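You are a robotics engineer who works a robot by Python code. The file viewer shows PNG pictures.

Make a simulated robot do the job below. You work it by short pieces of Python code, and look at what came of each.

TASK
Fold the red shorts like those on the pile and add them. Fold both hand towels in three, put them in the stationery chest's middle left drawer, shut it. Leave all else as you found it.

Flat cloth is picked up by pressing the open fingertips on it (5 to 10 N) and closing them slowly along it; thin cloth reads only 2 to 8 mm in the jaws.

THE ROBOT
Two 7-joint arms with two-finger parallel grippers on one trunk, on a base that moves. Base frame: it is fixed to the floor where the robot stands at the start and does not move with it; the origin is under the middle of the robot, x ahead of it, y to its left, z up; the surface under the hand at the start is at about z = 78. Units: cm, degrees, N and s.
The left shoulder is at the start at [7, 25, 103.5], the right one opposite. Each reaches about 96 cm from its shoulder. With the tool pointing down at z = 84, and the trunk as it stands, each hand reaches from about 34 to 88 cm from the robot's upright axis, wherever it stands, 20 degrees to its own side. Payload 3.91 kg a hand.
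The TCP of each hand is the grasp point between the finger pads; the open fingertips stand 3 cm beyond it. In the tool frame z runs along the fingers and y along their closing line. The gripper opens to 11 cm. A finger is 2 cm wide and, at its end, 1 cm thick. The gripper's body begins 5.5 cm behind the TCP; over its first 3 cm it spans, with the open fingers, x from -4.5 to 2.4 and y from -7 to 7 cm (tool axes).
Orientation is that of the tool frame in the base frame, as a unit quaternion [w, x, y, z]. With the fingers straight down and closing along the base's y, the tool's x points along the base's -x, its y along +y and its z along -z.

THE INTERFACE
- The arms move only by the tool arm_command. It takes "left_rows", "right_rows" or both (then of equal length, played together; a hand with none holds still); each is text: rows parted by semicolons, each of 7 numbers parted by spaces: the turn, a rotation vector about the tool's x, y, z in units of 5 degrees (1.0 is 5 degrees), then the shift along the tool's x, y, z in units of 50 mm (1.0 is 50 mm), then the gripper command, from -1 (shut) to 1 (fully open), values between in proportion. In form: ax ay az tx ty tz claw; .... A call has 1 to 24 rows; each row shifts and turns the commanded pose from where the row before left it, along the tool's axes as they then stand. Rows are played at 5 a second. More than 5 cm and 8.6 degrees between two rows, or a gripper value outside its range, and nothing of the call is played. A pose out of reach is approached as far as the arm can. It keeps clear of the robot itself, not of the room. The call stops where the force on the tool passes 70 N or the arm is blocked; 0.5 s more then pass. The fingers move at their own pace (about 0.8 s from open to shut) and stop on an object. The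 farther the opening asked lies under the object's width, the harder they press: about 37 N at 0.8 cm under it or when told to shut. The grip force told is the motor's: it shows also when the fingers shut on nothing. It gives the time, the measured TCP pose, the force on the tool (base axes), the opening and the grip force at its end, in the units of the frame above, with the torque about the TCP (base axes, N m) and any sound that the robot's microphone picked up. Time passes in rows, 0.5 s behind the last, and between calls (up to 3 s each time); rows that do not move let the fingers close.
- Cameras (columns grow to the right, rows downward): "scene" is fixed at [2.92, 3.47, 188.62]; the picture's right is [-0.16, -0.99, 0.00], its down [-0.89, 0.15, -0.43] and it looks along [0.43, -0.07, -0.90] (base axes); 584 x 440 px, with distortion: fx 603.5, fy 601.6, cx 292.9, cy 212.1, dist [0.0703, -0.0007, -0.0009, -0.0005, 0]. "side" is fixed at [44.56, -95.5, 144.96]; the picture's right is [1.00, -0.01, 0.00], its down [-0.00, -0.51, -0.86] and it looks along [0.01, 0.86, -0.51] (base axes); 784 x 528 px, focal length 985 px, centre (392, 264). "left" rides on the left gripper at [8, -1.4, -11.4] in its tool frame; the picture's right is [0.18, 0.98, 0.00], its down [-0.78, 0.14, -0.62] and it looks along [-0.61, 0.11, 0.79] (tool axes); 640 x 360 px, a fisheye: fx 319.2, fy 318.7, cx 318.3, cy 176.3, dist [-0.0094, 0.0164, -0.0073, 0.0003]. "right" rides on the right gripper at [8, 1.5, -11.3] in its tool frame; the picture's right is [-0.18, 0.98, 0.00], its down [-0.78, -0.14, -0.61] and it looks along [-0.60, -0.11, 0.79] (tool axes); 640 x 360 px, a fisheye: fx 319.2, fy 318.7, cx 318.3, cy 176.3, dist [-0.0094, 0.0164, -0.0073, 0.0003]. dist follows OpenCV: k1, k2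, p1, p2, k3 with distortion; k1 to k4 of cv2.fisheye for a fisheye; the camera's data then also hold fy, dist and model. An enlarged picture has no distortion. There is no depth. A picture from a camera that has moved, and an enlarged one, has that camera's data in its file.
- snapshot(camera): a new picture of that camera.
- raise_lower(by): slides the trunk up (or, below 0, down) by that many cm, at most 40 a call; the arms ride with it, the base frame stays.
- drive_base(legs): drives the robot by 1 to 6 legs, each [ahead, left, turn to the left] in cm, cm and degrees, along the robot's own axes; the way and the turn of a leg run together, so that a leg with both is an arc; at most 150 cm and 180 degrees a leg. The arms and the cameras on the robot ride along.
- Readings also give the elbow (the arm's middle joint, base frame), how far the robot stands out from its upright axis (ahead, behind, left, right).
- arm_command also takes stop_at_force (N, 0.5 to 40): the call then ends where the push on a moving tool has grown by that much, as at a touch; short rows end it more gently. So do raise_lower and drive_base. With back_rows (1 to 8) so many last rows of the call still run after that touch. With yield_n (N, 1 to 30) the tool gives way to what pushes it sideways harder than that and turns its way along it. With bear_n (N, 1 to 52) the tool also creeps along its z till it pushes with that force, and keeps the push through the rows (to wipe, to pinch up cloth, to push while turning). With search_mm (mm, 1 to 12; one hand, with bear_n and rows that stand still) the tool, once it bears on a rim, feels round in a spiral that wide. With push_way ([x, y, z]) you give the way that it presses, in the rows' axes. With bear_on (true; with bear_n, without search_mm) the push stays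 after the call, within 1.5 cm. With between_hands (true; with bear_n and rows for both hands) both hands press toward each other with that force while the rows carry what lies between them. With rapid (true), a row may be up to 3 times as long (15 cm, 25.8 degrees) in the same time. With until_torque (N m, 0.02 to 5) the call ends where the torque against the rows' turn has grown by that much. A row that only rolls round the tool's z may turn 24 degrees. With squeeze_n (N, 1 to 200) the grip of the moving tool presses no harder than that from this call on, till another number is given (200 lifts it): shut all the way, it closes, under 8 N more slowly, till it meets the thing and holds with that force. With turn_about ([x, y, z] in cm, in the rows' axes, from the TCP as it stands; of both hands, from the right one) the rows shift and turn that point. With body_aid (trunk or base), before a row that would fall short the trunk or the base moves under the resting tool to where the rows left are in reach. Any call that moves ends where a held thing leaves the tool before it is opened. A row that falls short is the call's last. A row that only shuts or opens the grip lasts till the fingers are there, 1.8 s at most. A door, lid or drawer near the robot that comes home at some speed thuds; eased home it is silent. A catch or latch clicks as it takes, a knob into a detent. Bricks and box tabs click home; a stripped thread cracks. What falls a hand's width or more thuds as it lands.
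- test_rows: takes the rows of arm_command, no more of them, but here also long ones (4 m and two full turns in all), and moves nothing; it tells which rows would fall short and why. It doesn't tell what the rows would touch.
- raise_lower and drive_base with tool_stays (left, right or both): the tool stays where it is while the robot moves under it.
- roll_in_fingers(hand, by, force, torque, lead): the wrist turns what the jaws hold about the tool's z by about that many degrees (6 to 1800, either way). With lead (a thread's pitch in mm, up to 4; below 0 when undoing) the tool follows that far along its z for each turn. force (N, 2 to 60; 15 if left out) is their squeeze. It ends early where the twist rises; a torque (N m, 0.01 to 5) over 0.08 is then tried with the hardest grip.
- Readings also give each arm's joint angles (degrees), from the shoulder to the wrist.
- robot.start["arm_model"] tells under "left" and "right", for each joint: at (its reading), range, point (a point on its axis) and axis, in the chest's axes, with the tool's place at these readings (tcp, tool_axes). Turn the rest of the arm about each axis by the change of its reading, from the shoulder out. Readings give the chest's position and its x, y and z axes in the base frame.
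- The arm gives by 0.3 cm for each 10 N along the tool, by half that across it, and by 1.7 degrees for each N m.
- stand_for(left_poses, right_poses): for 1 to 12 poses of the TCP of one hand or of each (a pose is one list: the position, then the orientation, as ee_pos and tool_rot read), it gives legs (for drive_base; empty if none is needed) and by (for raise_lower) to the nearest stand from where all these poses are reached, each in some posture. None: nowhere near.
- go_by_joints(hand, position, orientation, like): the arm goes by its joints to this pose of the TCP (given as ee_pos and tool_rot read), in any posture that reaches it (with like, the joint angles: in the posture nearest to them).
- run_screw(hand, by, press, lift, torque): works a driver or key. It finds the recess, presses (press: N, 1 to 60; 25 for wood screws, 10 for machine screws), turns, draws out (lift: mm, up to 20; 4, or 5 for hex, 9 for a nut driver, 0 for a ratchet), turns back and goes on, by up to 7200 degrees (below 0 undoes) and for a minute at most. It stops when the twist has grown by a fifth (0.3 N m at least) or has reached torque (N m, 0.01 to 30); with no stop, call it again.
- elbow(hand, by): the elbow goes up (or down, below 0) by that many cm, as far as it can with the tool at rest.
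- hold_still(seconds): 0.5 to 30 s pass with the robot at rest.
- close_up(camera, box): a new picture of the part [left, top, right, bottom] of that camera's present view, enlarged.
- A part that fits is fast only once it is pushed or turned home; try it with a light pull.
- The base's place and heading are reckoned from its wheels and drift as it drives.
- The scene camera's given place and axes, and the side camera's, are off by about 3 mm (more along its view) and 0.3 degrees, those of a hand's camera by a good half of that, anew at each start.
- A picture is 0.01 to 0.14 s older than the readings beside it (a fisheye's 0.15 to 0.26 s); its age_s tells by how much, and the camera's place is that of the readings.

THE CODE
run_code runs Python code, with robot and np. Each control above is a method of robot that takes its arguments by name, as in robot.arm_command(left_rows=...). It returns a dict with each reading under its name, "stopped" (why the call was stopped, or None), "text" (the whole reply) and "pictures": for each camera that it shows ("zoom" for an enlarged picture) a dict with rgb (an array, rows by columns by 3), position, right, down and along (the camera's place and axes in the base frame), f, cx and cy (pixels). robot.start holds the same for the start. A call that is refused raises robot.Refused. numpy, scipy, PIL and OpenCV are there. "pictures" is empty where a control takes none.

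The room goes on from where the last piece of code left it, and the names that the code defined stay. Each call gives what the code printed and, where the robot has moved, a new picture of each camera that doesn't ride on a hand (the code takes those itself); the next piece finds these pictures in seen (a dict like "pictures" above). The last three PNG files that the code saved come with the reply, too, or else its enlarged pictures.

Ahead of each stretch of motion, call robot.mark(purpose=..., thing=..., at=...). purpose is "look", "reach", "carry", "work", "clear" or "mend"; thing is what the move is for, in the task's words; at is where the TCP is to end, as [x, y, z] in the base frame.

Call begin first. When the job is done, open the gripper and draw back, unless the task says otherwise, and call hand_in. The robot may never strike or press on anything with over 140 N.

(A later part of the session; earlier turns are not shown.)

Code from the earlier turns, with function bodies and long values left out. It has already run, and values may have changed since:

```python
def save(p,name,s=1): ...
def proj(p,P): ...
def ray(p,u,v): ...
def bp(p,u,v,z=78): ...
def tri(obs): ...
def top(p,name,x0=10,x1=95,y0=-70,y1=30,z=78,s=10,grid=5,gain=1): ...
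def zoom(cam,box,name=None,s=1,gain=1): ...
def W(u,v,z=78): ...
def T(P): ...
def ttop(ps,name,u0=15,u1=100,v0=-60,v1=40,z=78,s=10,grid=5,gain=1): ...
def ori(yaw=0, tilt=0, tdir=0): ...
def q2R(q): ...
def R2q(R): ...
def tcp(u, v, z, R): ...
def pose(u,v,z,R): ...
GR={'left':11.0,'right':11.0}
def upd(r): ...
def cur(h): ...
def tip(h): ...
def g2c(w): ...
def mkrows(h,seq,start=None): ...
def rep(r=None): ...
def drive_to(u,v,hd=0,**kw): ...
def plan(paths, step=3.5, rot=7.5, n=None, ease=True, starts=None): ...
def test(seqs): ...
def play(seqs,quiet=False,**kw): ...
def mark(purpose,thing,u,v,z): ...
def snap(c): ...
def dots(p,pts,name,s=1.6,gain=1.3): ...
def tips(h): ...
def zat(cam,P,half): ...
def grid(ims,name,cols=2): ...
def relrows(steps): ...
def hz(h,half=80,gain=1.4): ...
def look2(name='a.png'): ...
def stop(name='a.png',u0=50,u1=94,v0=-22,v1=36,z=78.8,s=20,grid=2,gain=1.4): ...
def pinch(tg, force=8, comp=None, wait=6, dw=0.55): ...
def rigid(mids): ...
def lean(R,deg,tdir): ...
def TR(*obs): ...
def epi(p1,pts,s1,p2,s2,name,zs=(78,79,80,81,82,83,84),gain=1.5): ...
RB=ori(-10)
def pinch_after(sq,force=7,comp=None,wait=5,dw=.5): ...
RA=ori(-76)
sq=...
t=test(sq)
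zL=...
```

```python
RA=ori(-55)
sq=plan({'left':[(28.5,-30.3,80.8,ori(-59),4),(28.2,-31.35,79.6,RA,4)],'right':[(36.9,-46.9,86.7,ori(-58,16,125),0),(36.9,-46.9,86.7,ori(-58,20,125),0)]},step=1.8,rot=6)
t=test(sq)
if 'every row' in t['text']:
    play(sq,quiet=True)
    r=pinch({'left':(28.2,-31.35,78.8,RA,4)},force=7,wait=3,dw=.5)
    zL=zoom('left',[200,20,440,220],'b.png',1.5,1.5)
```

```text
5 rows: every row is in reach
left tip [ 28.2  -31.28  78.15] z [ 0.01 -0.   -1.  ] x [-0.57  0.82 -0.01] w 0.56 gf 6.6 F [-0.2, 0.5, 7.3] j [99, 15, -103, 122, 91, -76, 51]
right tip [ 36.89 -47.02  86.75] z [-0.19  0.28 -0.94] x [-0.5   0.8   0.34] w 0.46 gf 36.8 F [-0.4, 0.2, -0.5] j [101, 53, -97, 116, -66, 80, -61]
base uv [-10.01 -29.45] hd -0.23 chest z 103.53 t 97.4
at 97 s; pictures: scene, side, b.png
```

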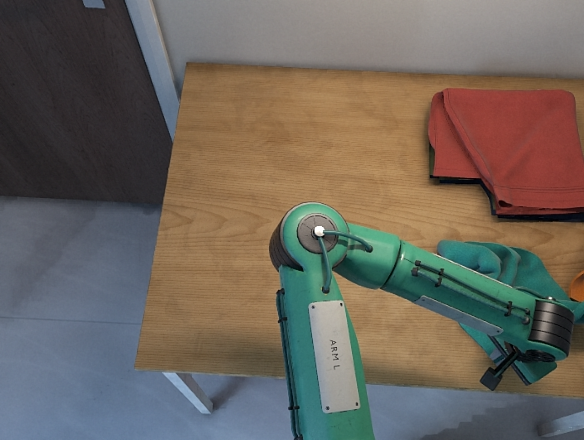

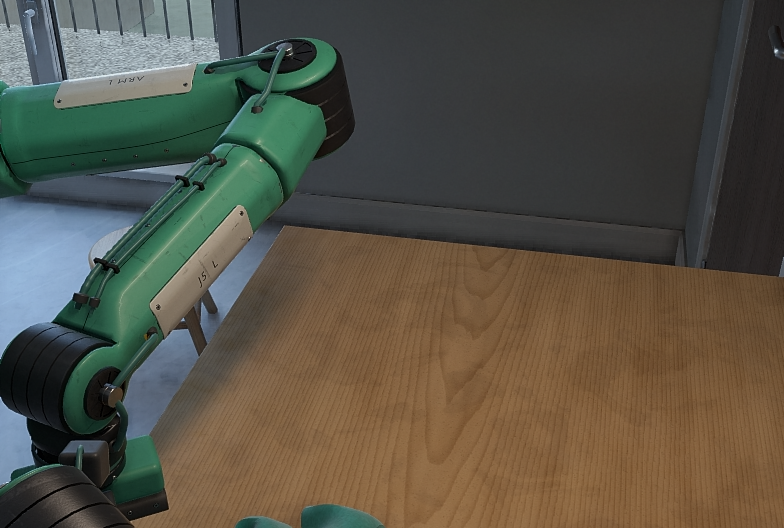

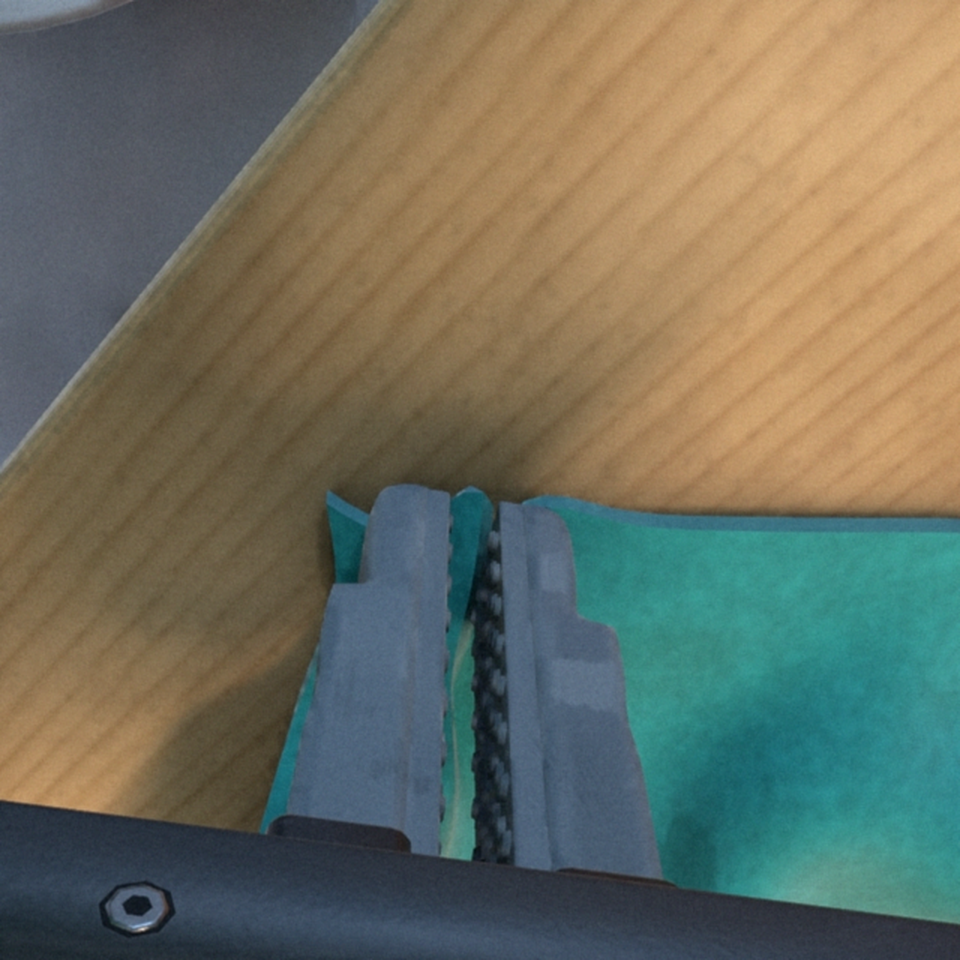

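```python
mark('work','teal hand towel',45,-20,122)
def O(yaw,tf=0,ts=0):  # tf: fingers lean forward (+u); ts: fingers lean to the left (+v)
    return lean(lean(ori(yaw),ts,90),tf,0)
sq=plan({'left':[(29.5,-29.5,84,O(-62),0),(35,-23.5,95,O(-82,6),0),(42,-20,110,O(-90,22),0),(45,-18,123,O(-90,35),0)],
         'right':[(37,-47,88.5,O(-64,-7,16),0),(38,-43.5,96,O(-82,4,14),0),(42,-40.3,110,O(-90,22,10),0),(45,-38.3,123,O(-90,35,10),0)]},step=2.8)
t=test(sq)
if 'every row' in t['text']:
    r=play(sq)
    grid([dots(snap('left'),[],None),dots(snap('right'),[],None)],'b.png',1)
```

```text
20 rows: every row is in reach
left tip [ 45.12 -18.02 122.74] z [ 0.57 -0.   -0.82] x [-0.  1. -0.] w 0.32 gf 36.5 F [0.2, 0.4, -0.6] j [130, 32, -81, 99, 96, -101, -22]
right tip [ 45.19 -38.26 122.95] z [ 0.56  0.18 -0.81] x [-0.1   0.98  0.15] w 0.46 gf 37.4 F [0.6, -0.2, -0.3] j [134, 34, -87, 99, -77, 88, -23]
base uv [-10.01 -29.45] hd -0.23 chest z 103.48 t 101.9
at 103 s; pictures: scene, side, b.png
```

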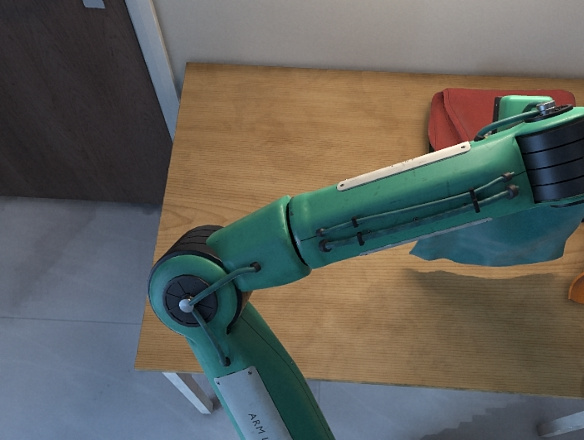

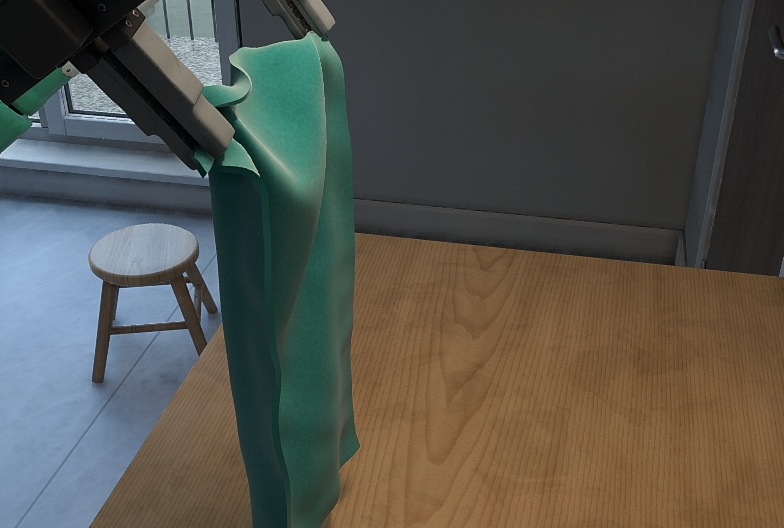

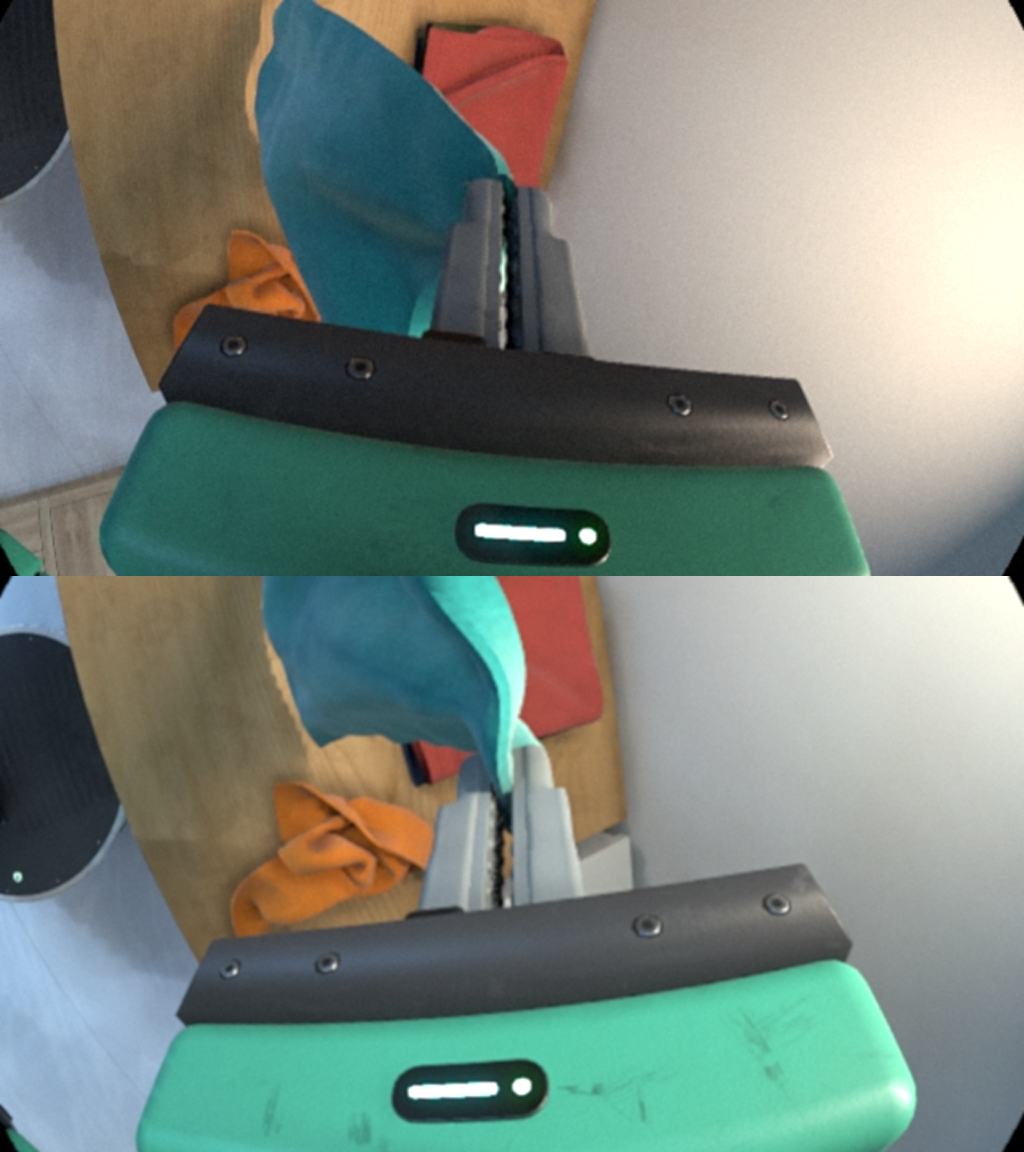

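```python
S=snap('scene');D=snap('side');L=snap('left');R=snap('right')
TR((S,411,250,1),(D,359,446,1))
TR((S,583,222,1),(R,320,746-576,1.6))
for a,b in [(411,250),(420,258),(470,265),(520,266),(561,258),(583,222)]: print(np.round(T(bp(S,a,b,80)),1))
zd=zoom('side',[130,0,430,220],'a.png',1.3,1.4)
zs=zoom('scene',[400,170,584,300],'b.png',1.6,1.5)
```

```text
[ 46.41 -15.63  83.27] [0.18 0.18]
[ 43.19 -38.   104.38] [0.43 0.43]
[ 47.6 -16.3  80. ]
[ 46. -18.  80.]
[ 45.2 -27.4  80. ]
[ 45.5 -36.7  80. ]
[ 47.6 -44.6  80. ]
[ 55.5 -49.8  80. ]
at 108 s; pictures: a.png, b.png
```

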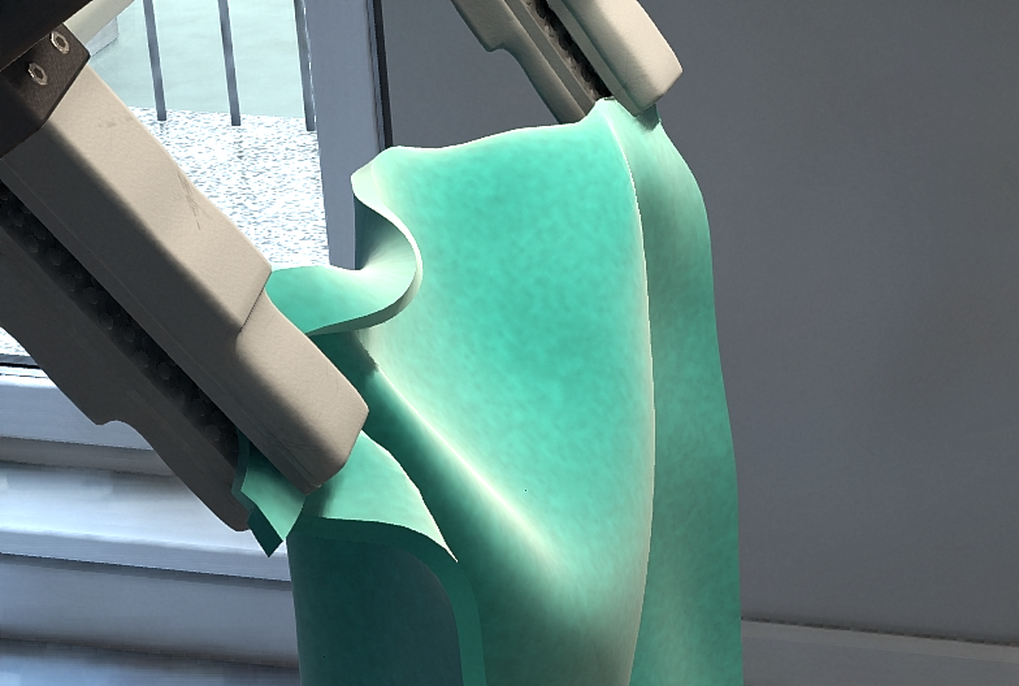

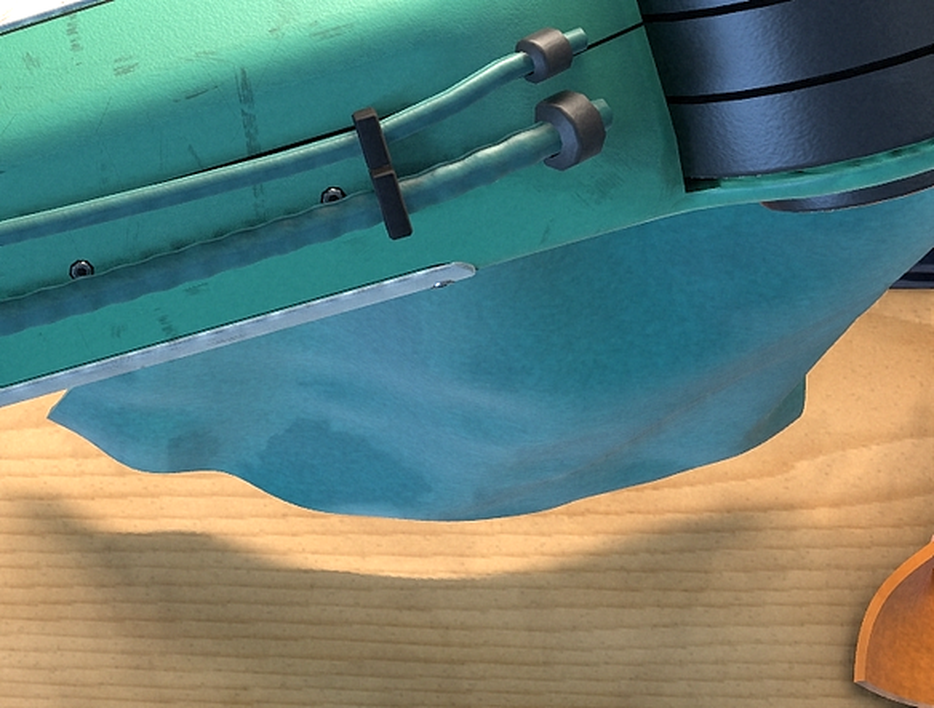

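```python
sq=plan({'left':[(38,-16.2,122,O(-90,28,4),0)],'right':[(38,-42.2,122.2,O(-90,28,6),0)]},step=1.6)
t=test(sq)
if 'every row' in t['text']:
    r=play(sq)
    zd=zoom('side',[0,0,400,400],'a.png',1.3,1.4)
```

```text
7 rows: every row is in reach
left tip [ 38.03 -16.55 122.04] z [ 0.48  0.06 -0.88] x [-0.02  1.    0.05] w 0.33 gf 36.7 F [-3.1, -11.7, 0.5] j [140, 34, -88, 104, 110, -102, -18]
right tip [ 37.95 -41.82 122.16] z [ 0.47  0.1  -0.88] x [-0.05  0.99  0.09] w 0.46 gf 37.1 F [3.6, 12.3, -1.5] j [138, 38, -86, 106, -68, 96, -20]
base uv [-10.01 -29.45] hd -0.23 chest z 103.43 t 109.5
at 110 s; pictures: scene, side, a.png
```

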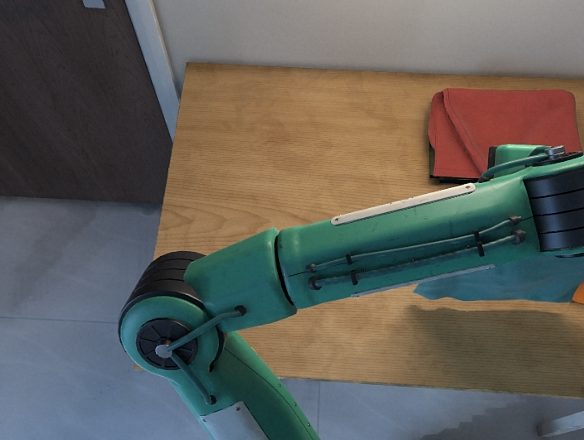

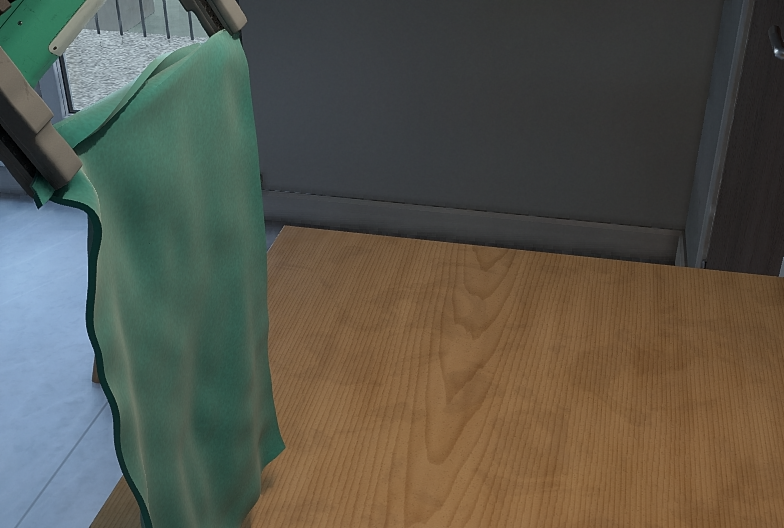

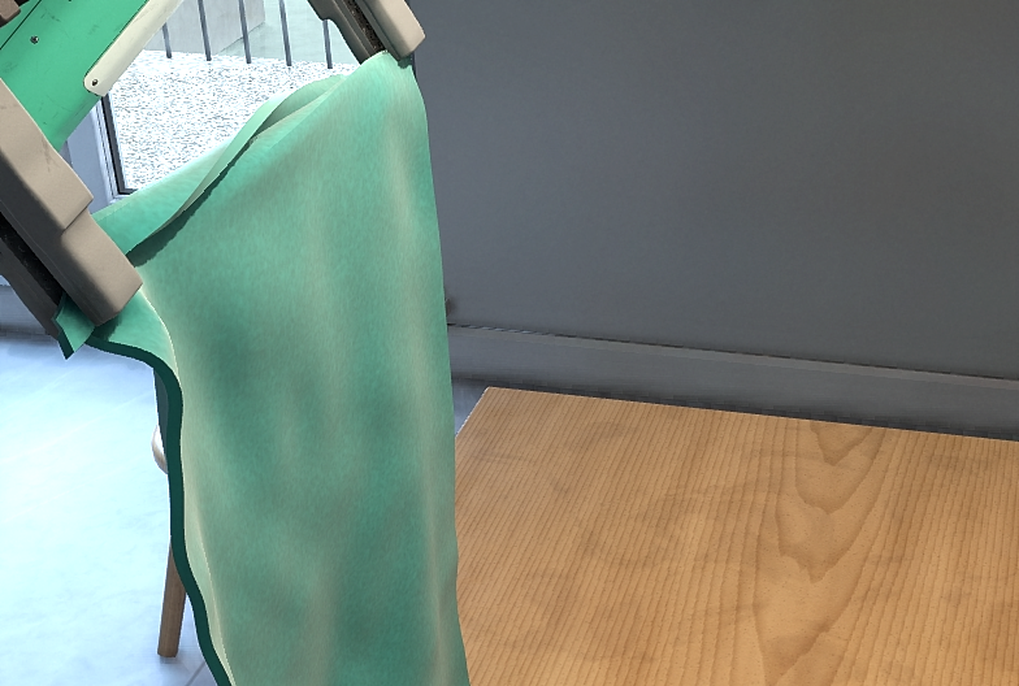

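```python
tl,tr=tip('left'),tip('right')
sq=plan({'left':[(tl[0],tl[1]-.65,tl[2],None,0)],'right':[(tr[0],tr[1]+.65,tr[2],None,0)]},n=1)
r=play(sq)
mark('carry','teal hand towel',47,11,122)
r=drive_to(-1,-1,0)
zd=zoom('side',[200,0,600,500],'a.png',1.3,1.4)
```

```text
left tip [ 38.   -16.93 122.02] z [ 0.47  0.07 -0.88] x [-0.03  1.    0.06] w 0.32 gf 36.4 F [-0.6, -2.6, 0.0] j [140, 33, -88, 104, 110, -103, -18]
right tip [ 37.95 -41.49 122.14] z [ 0.47  0.1  -0.88] x [-0.05  1.    0.09] w 0.46 gf 37.5 F [1.0, 2.3, -0.5] j [138, 37, -86, 105, -68, 96, -19]
base uv [-10.01 -29.45] hd -0.23 chest z 103.42 t 112.2
left tip [ 46.33  11.45 122.12] z [ 0.48  0.07 -0.88] x [-0.04  1.    0.06] w 0.32 gf 36.9 F [-0.5, -2.1, 0.2] j [140, 33, -88, 104, 110, -103, -18]
right tip [ 46.53 -13.08 122.27] z [ 0.47  0.11 -0.88] x [-0.06  0.99  0.09] w 0.46 gf 37.6 F [0.7, 2.2, -0.6] j [138, 37, -86, 105, -68, 96, -19]
base uv [-1.73 -1.23] hd 0.57 chest z 103.42 t 114.5
at 115 s; pictures: scene, side, a.png
```

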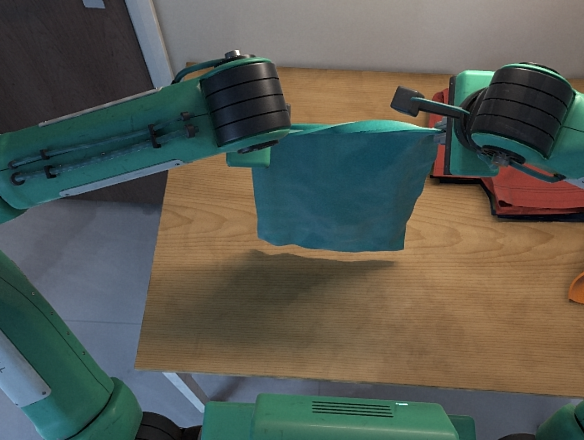

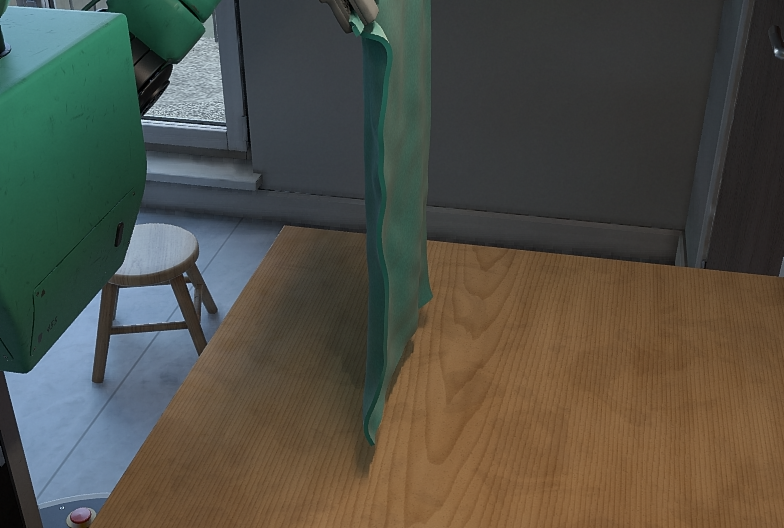

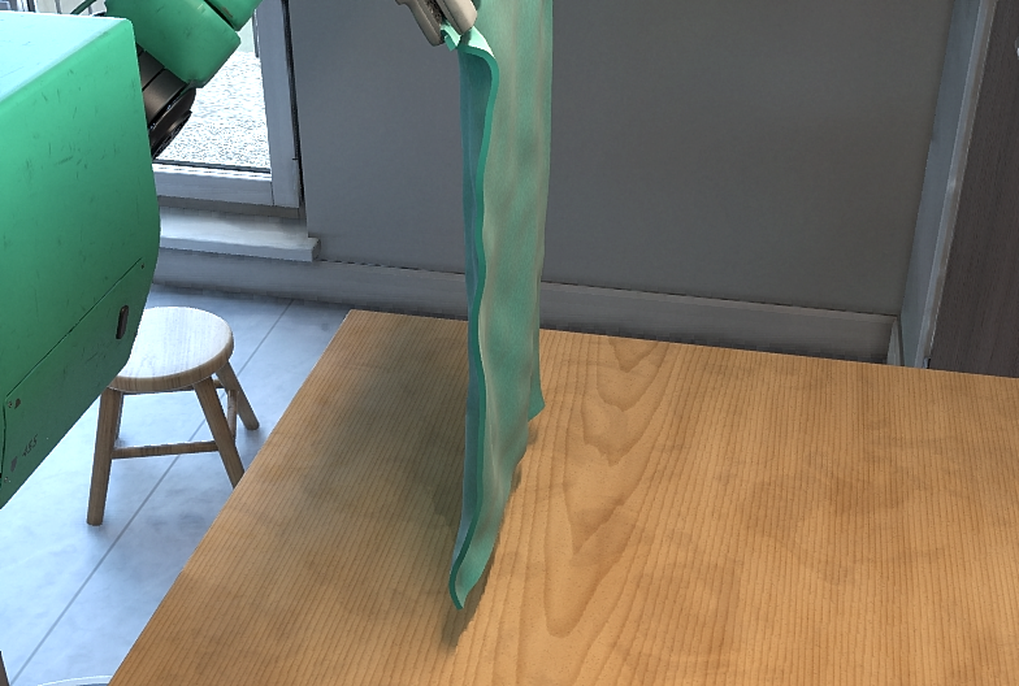

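```python
S=seen['scene'];D=seen['side']
TR((S,258,238,1),(D,432,297,1)); TR((S,405,249,1),(D,373,445,1))
zs=zoom('scene',[230,100,460,270],'b.png',1.8,1.5)
grid([dots(zoom('left',[200,20,440,220]),[],None,.9),dots(zoom('right',[200,20,440,220]),[],None,.9)],'a.png')
```

```text
[48.07 13.44 81.63] [0.3 0.3]
[ 47.2  -14.54  82.44] [0.49 0.49]
at 118 s; pictures: b.png, a.png
```

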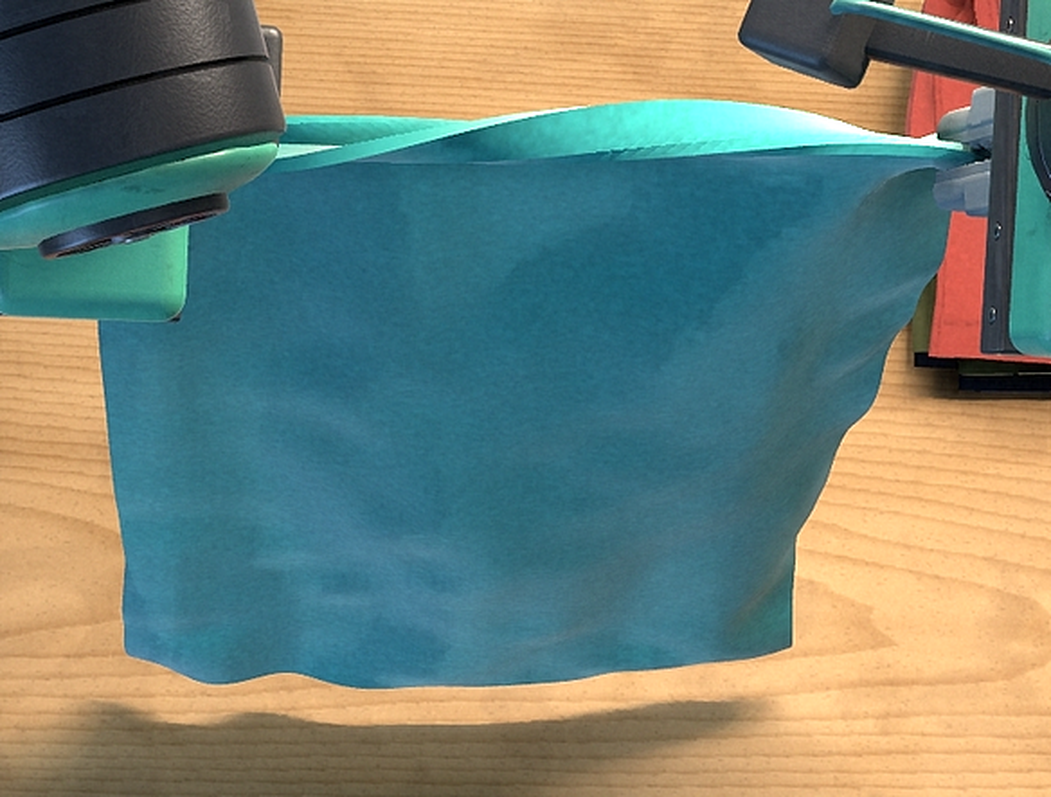

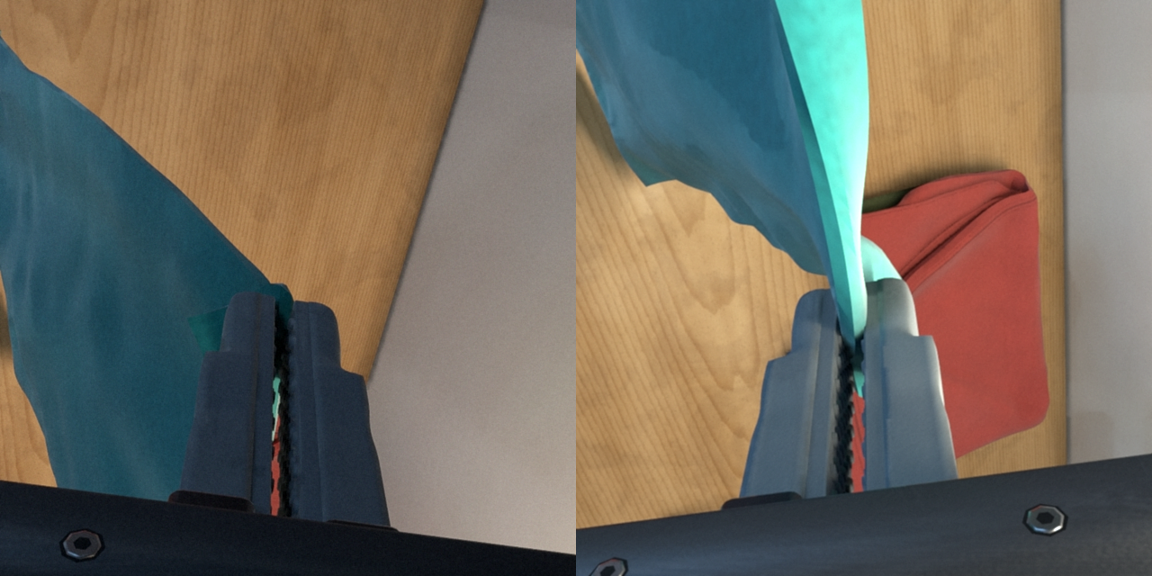

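```python
mark('work','teal hand towel',71,11.4,80.5)
pa=rigid([(49.5,-.8,118,0,.99),(58,-.8,110.7,0,.99),(68,-.8,101,0,.99),(76,-.8,92.5,0,.99),(75.3,-.8,86,0,.99),(71,-.8,80.6,0,.99)])
sq=plan(pa,step=2.7)
t=test(sq)
if 'every row' in t['text']:
    r=play(sq)
    stop('a.png',44,88,-20,20,78.6,22)
    zd=zoom('side',[380,230,720,528],'b.png',1.3,1.4)
```

```text
22 rows: every row is in reach
left tip [70.88 11.46 80.42] z [ 0.48  0.07 -0.88] x [-0.04  1.    0.06] w 0.32 gf 36.9 F [-0.3, -2.7, 0.3] j [100, 27, -110, 92, 69, -67, -17]
right tip [ 71.18 -12.87  80.68] z [ 0.47  0.11 -0.88] x [-0.06  0.99  0.09] w 0.46 gf 37.2 F [1.4, 2.5, -0.1] j [99, 32, -108, 93, -107, 59, -23]
base uv [-1.73 -1.21] hd 0.57 chest z 103.45 t 122.5
at 122 s; pictures: scene, side, a.png, b.png
```

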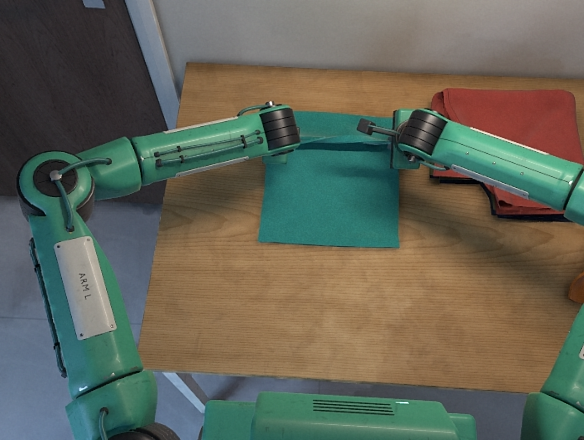

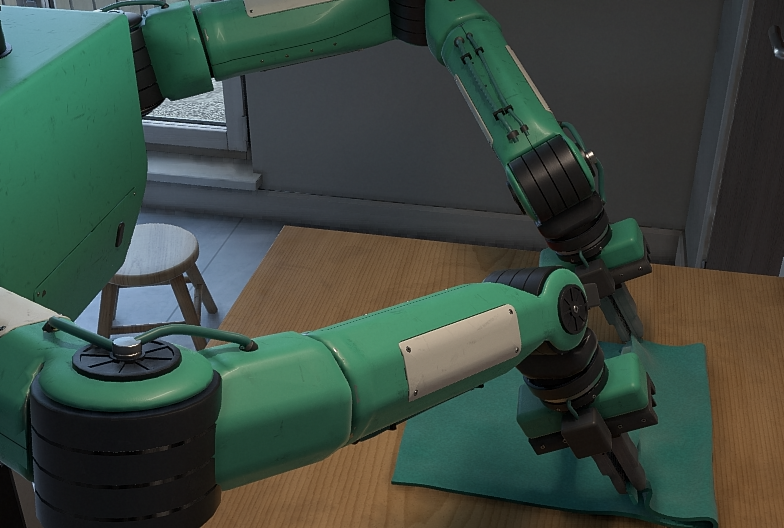

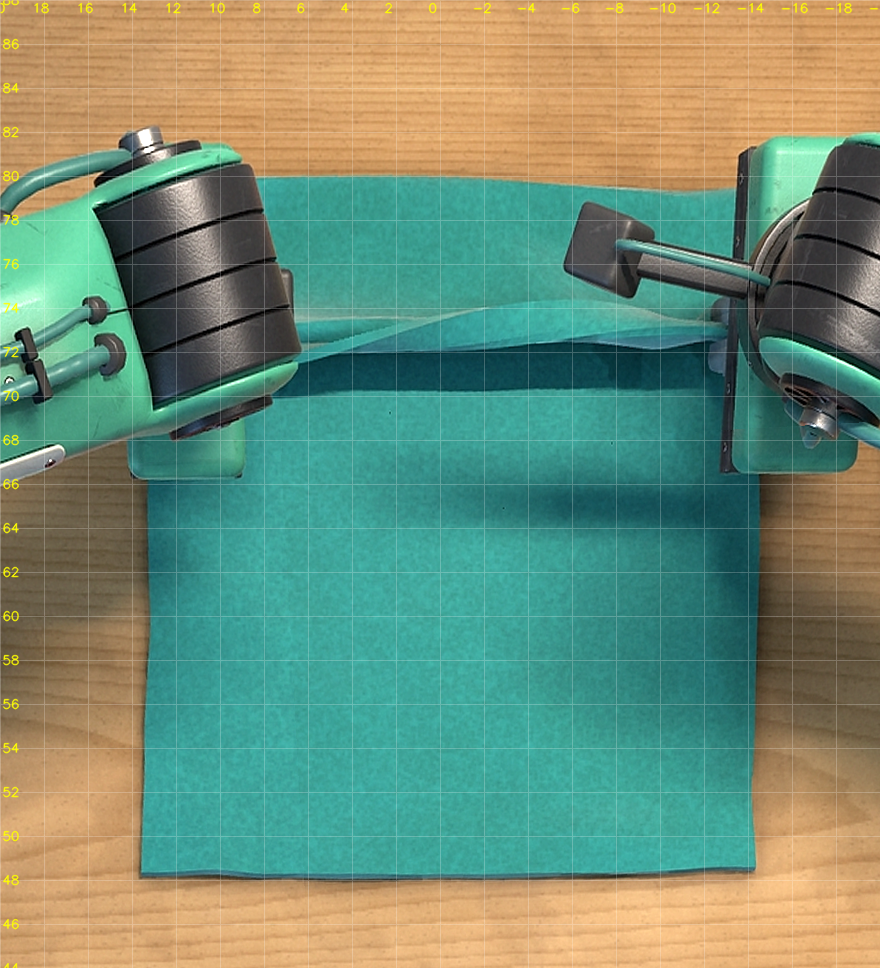

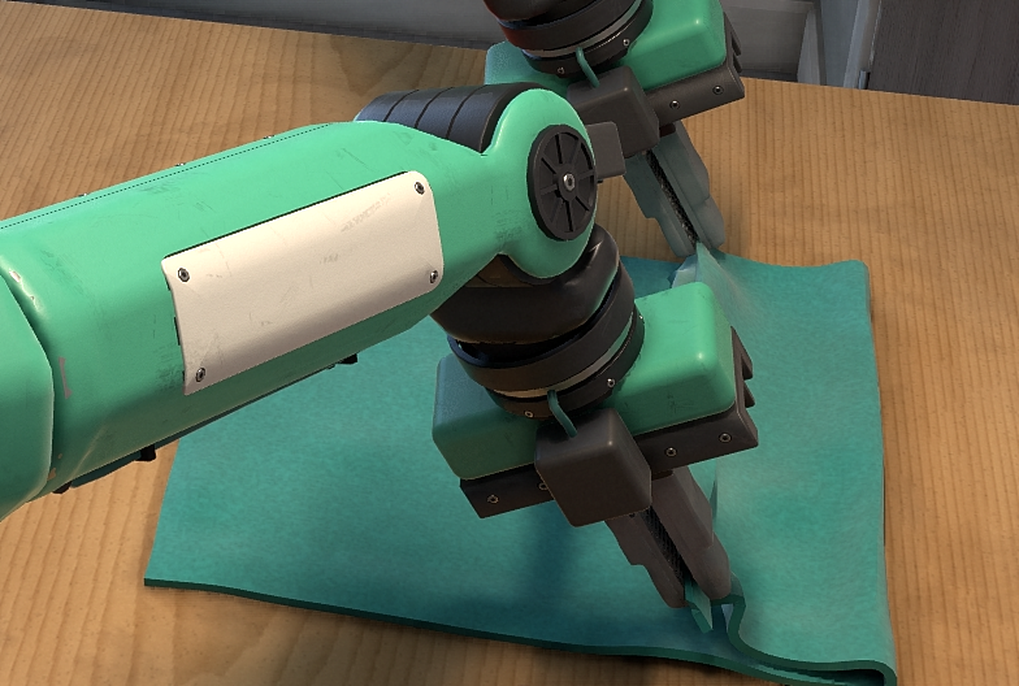

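```python
mark('clear','teal hand towel',51,11.6,82)
sq=plan({'left':[(69.4,11.5,80.2,O(-90,22,3),0),(69.1,11.5,80.3,O(-90,16,2),3),(65,11.6,79.9,O(-90,0),3.6),(58,11.6,83,O(-90),4),(51.0,11.7,81.3,O(-90),4)],
         'right':[(70.5,-12.9,80.3,O(-90,22,5),0),(70.2,-12.9,80.3,O(-90,16,3),3),(65,-12.7,79.9,O(-90,0),3.6),(58,-12.5,83,O(-90),4),(51.1,-12.4,81.3,O(-90),4)]},step=1.5,rot=3)
for h in sq:
    ws=[s[2] for s in sq[h]]; sq[h]=[(p,R,(0 if w<1.2 else w)) for p,R,w in sq[h]]
t=test(sq)
if 'every row' in t['text']:
    r=play(sq)
    stop('a.png',44,88,-20,20,78.6,22)
    zd=zoom('side',[380,230,720,528],'b.png',1.3,1.4)
    L=snap('left');R=snap('right'); grid([dots(L,[],None),dots(R,[],None)],'c.png',1)
```

```text
21 rows: every row is in reach
left tip [51.11 11.54 81.35] z [-0.  0. -1.] x [-0.  1.  0.] w 3.96 gf 0.0 F [-0.3, 0.4, -0.1] j [103, 35, -105, 111, 97, -79, -17]
right tip [ 51.19 -12.37  81.25] z [ 0.01  0.   -1.  ] x [-0.  1.  0.] w 3.94 gf 0.0 F [0.1, 0.1, -0.1] j [103, 34, -106, 111, -83, 78, -15]
base uv [-1.73 -1.21] hd 0.57 chest z 103.42 t 127.9
at 128 s; pictures: scene, side, a.png, b.png, c.png
```

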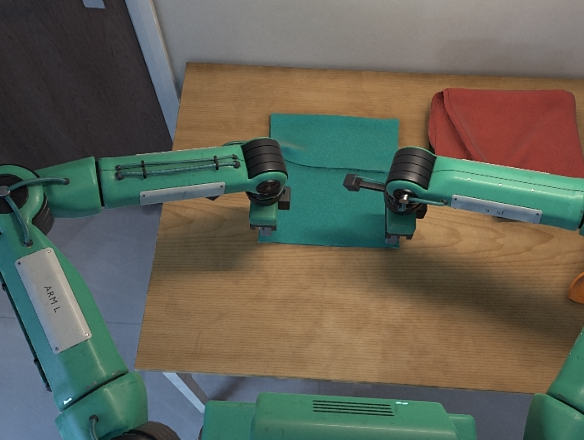

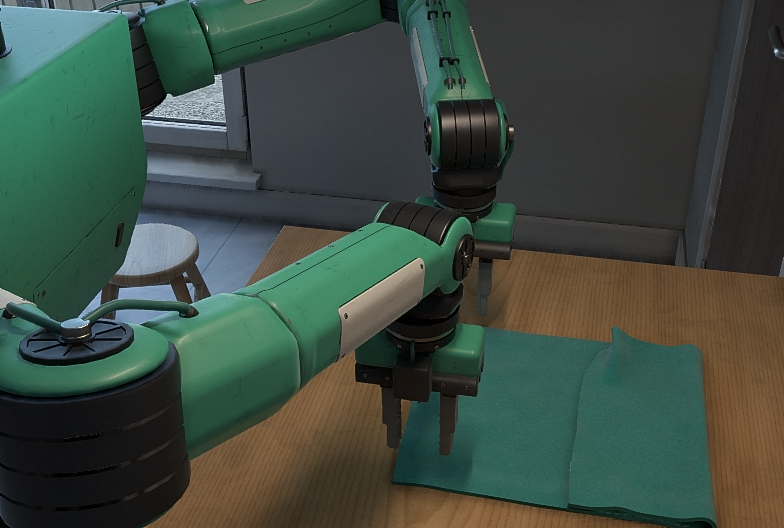

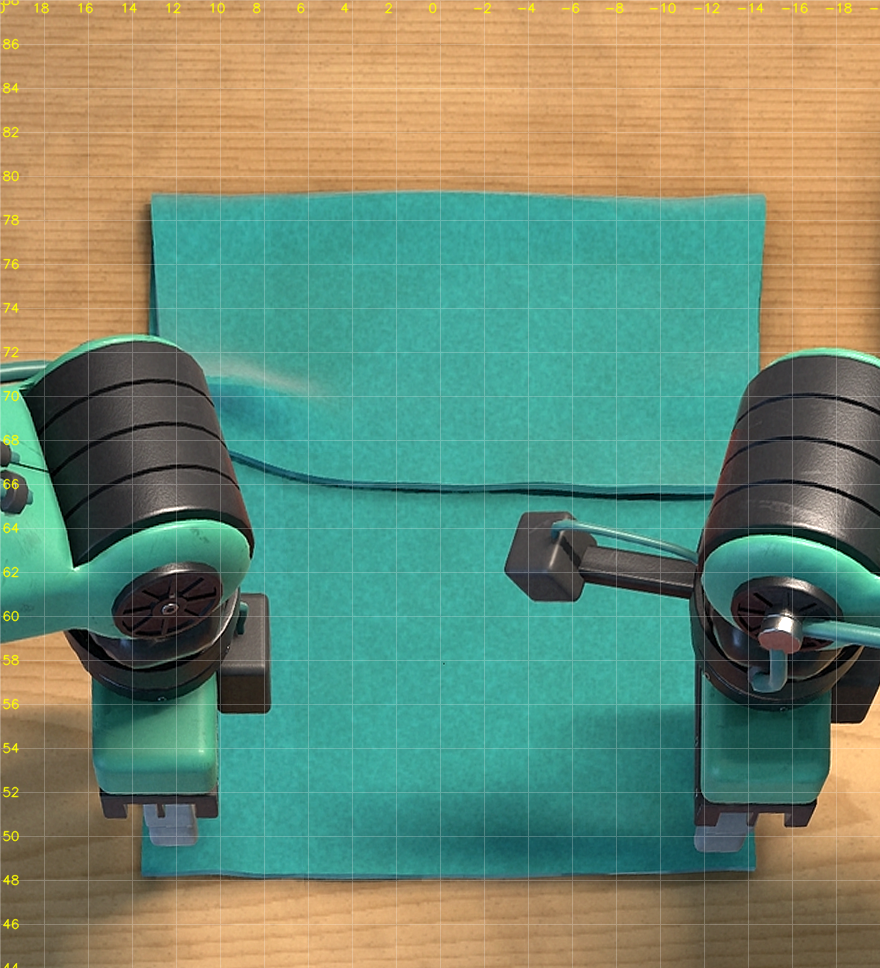

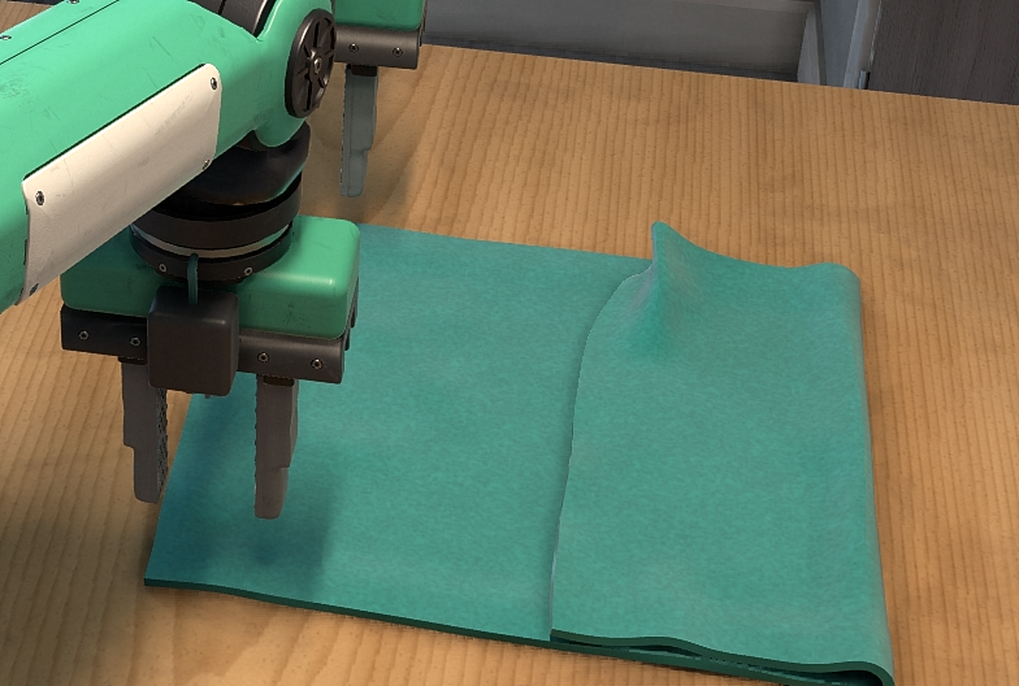

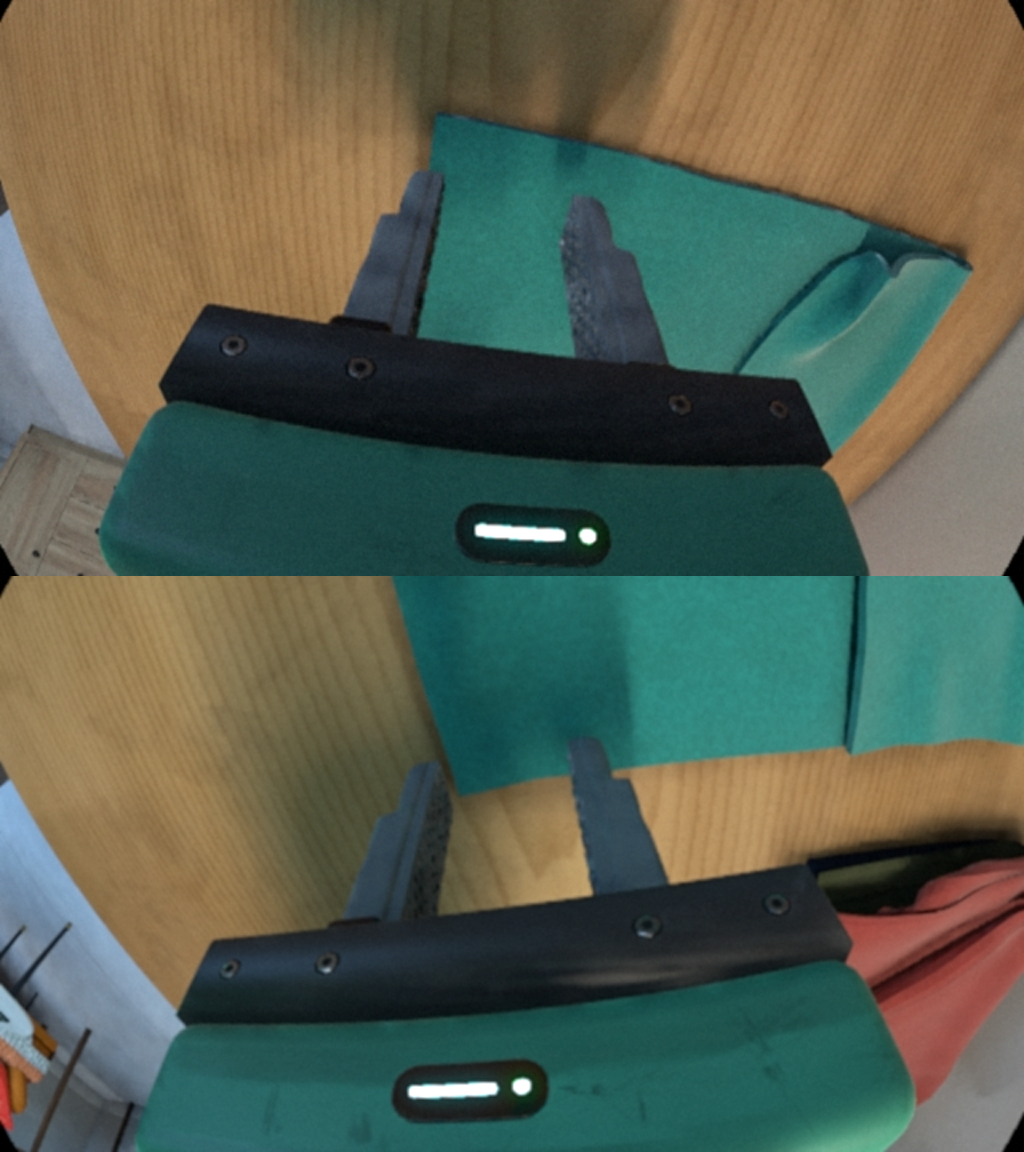

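```python
cl=T(bp(L,438/1.6,116/1.6,78.4));cr=T(bp(R,460/1.6,219/1.6,78.4));print(cl,cr)
def pinch(tg,force=8,comp=None,wait=6,dw=.55,**kw):
    sq=plan({h:[t] for h,t in tg.items()},n=2,ease=False)
    w0=max(t[4] for t in tg.values()); nc=int(np.ceil((w0-1.3)/dw)); rows={}
    for h,t in tg.items():
        c=(comp or {}).get(h,0); ws=np.linspace(t[4],1.3,nc+1)
        st=[(0,0,0,t[4])]*wait+[(0,c*(ws[i]-ws[i+1]),0,ws[i+1]) for i in range(nc)]+[(0,0,0,0)]
        rows[h+'_rows']=mkrows(h,sq[h])+'; '+relrows(st); GR[h]=0
    r=upd(robot.arm_command(**rows,bear_n=force,**kw)); rep(r); return r
mark('reach','teal hand towel',51,11.6,78.2)
Rg=ori(-90)
r=pinch({'left':(cl[0]+2.4,cl[1]-1.7,78.7,Rg,4),'right':(cr[0]+2.4,cr[1]+1.7,78.7,Rg,4)},force=7,comp={'left':.5,'right':.5},wait=4,dw=.5,squeeze_n=12)
look2()
```

```text
[48.21796795 13.1638271  78.4       ] [ 48.9425622  -14.09504978  78.4       ]
left tip [52.01 11.45 77.98] z [ 0.01 -0.   -1.  ] x [-0.  1. -0.] w 0.41 gf 30.5 F [0.2, -1.4, 7.0] j [99, 35, -106, 109, 93, -77, -18]
right tip [ 52.67 -12.42  78.07] z [-0.  0. -1.] x [0.01 1.   0.  ] w 0.42 gf 12.9 F [1.1, 1.1, 6.0] j [99, 34, -107, 108, -86, 77, -16]
base uv [-1.72 -1.2 ] hd 0.57 chest z 103.4 t 131.9
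at 132 s; pictures: scene, side, a.png
```

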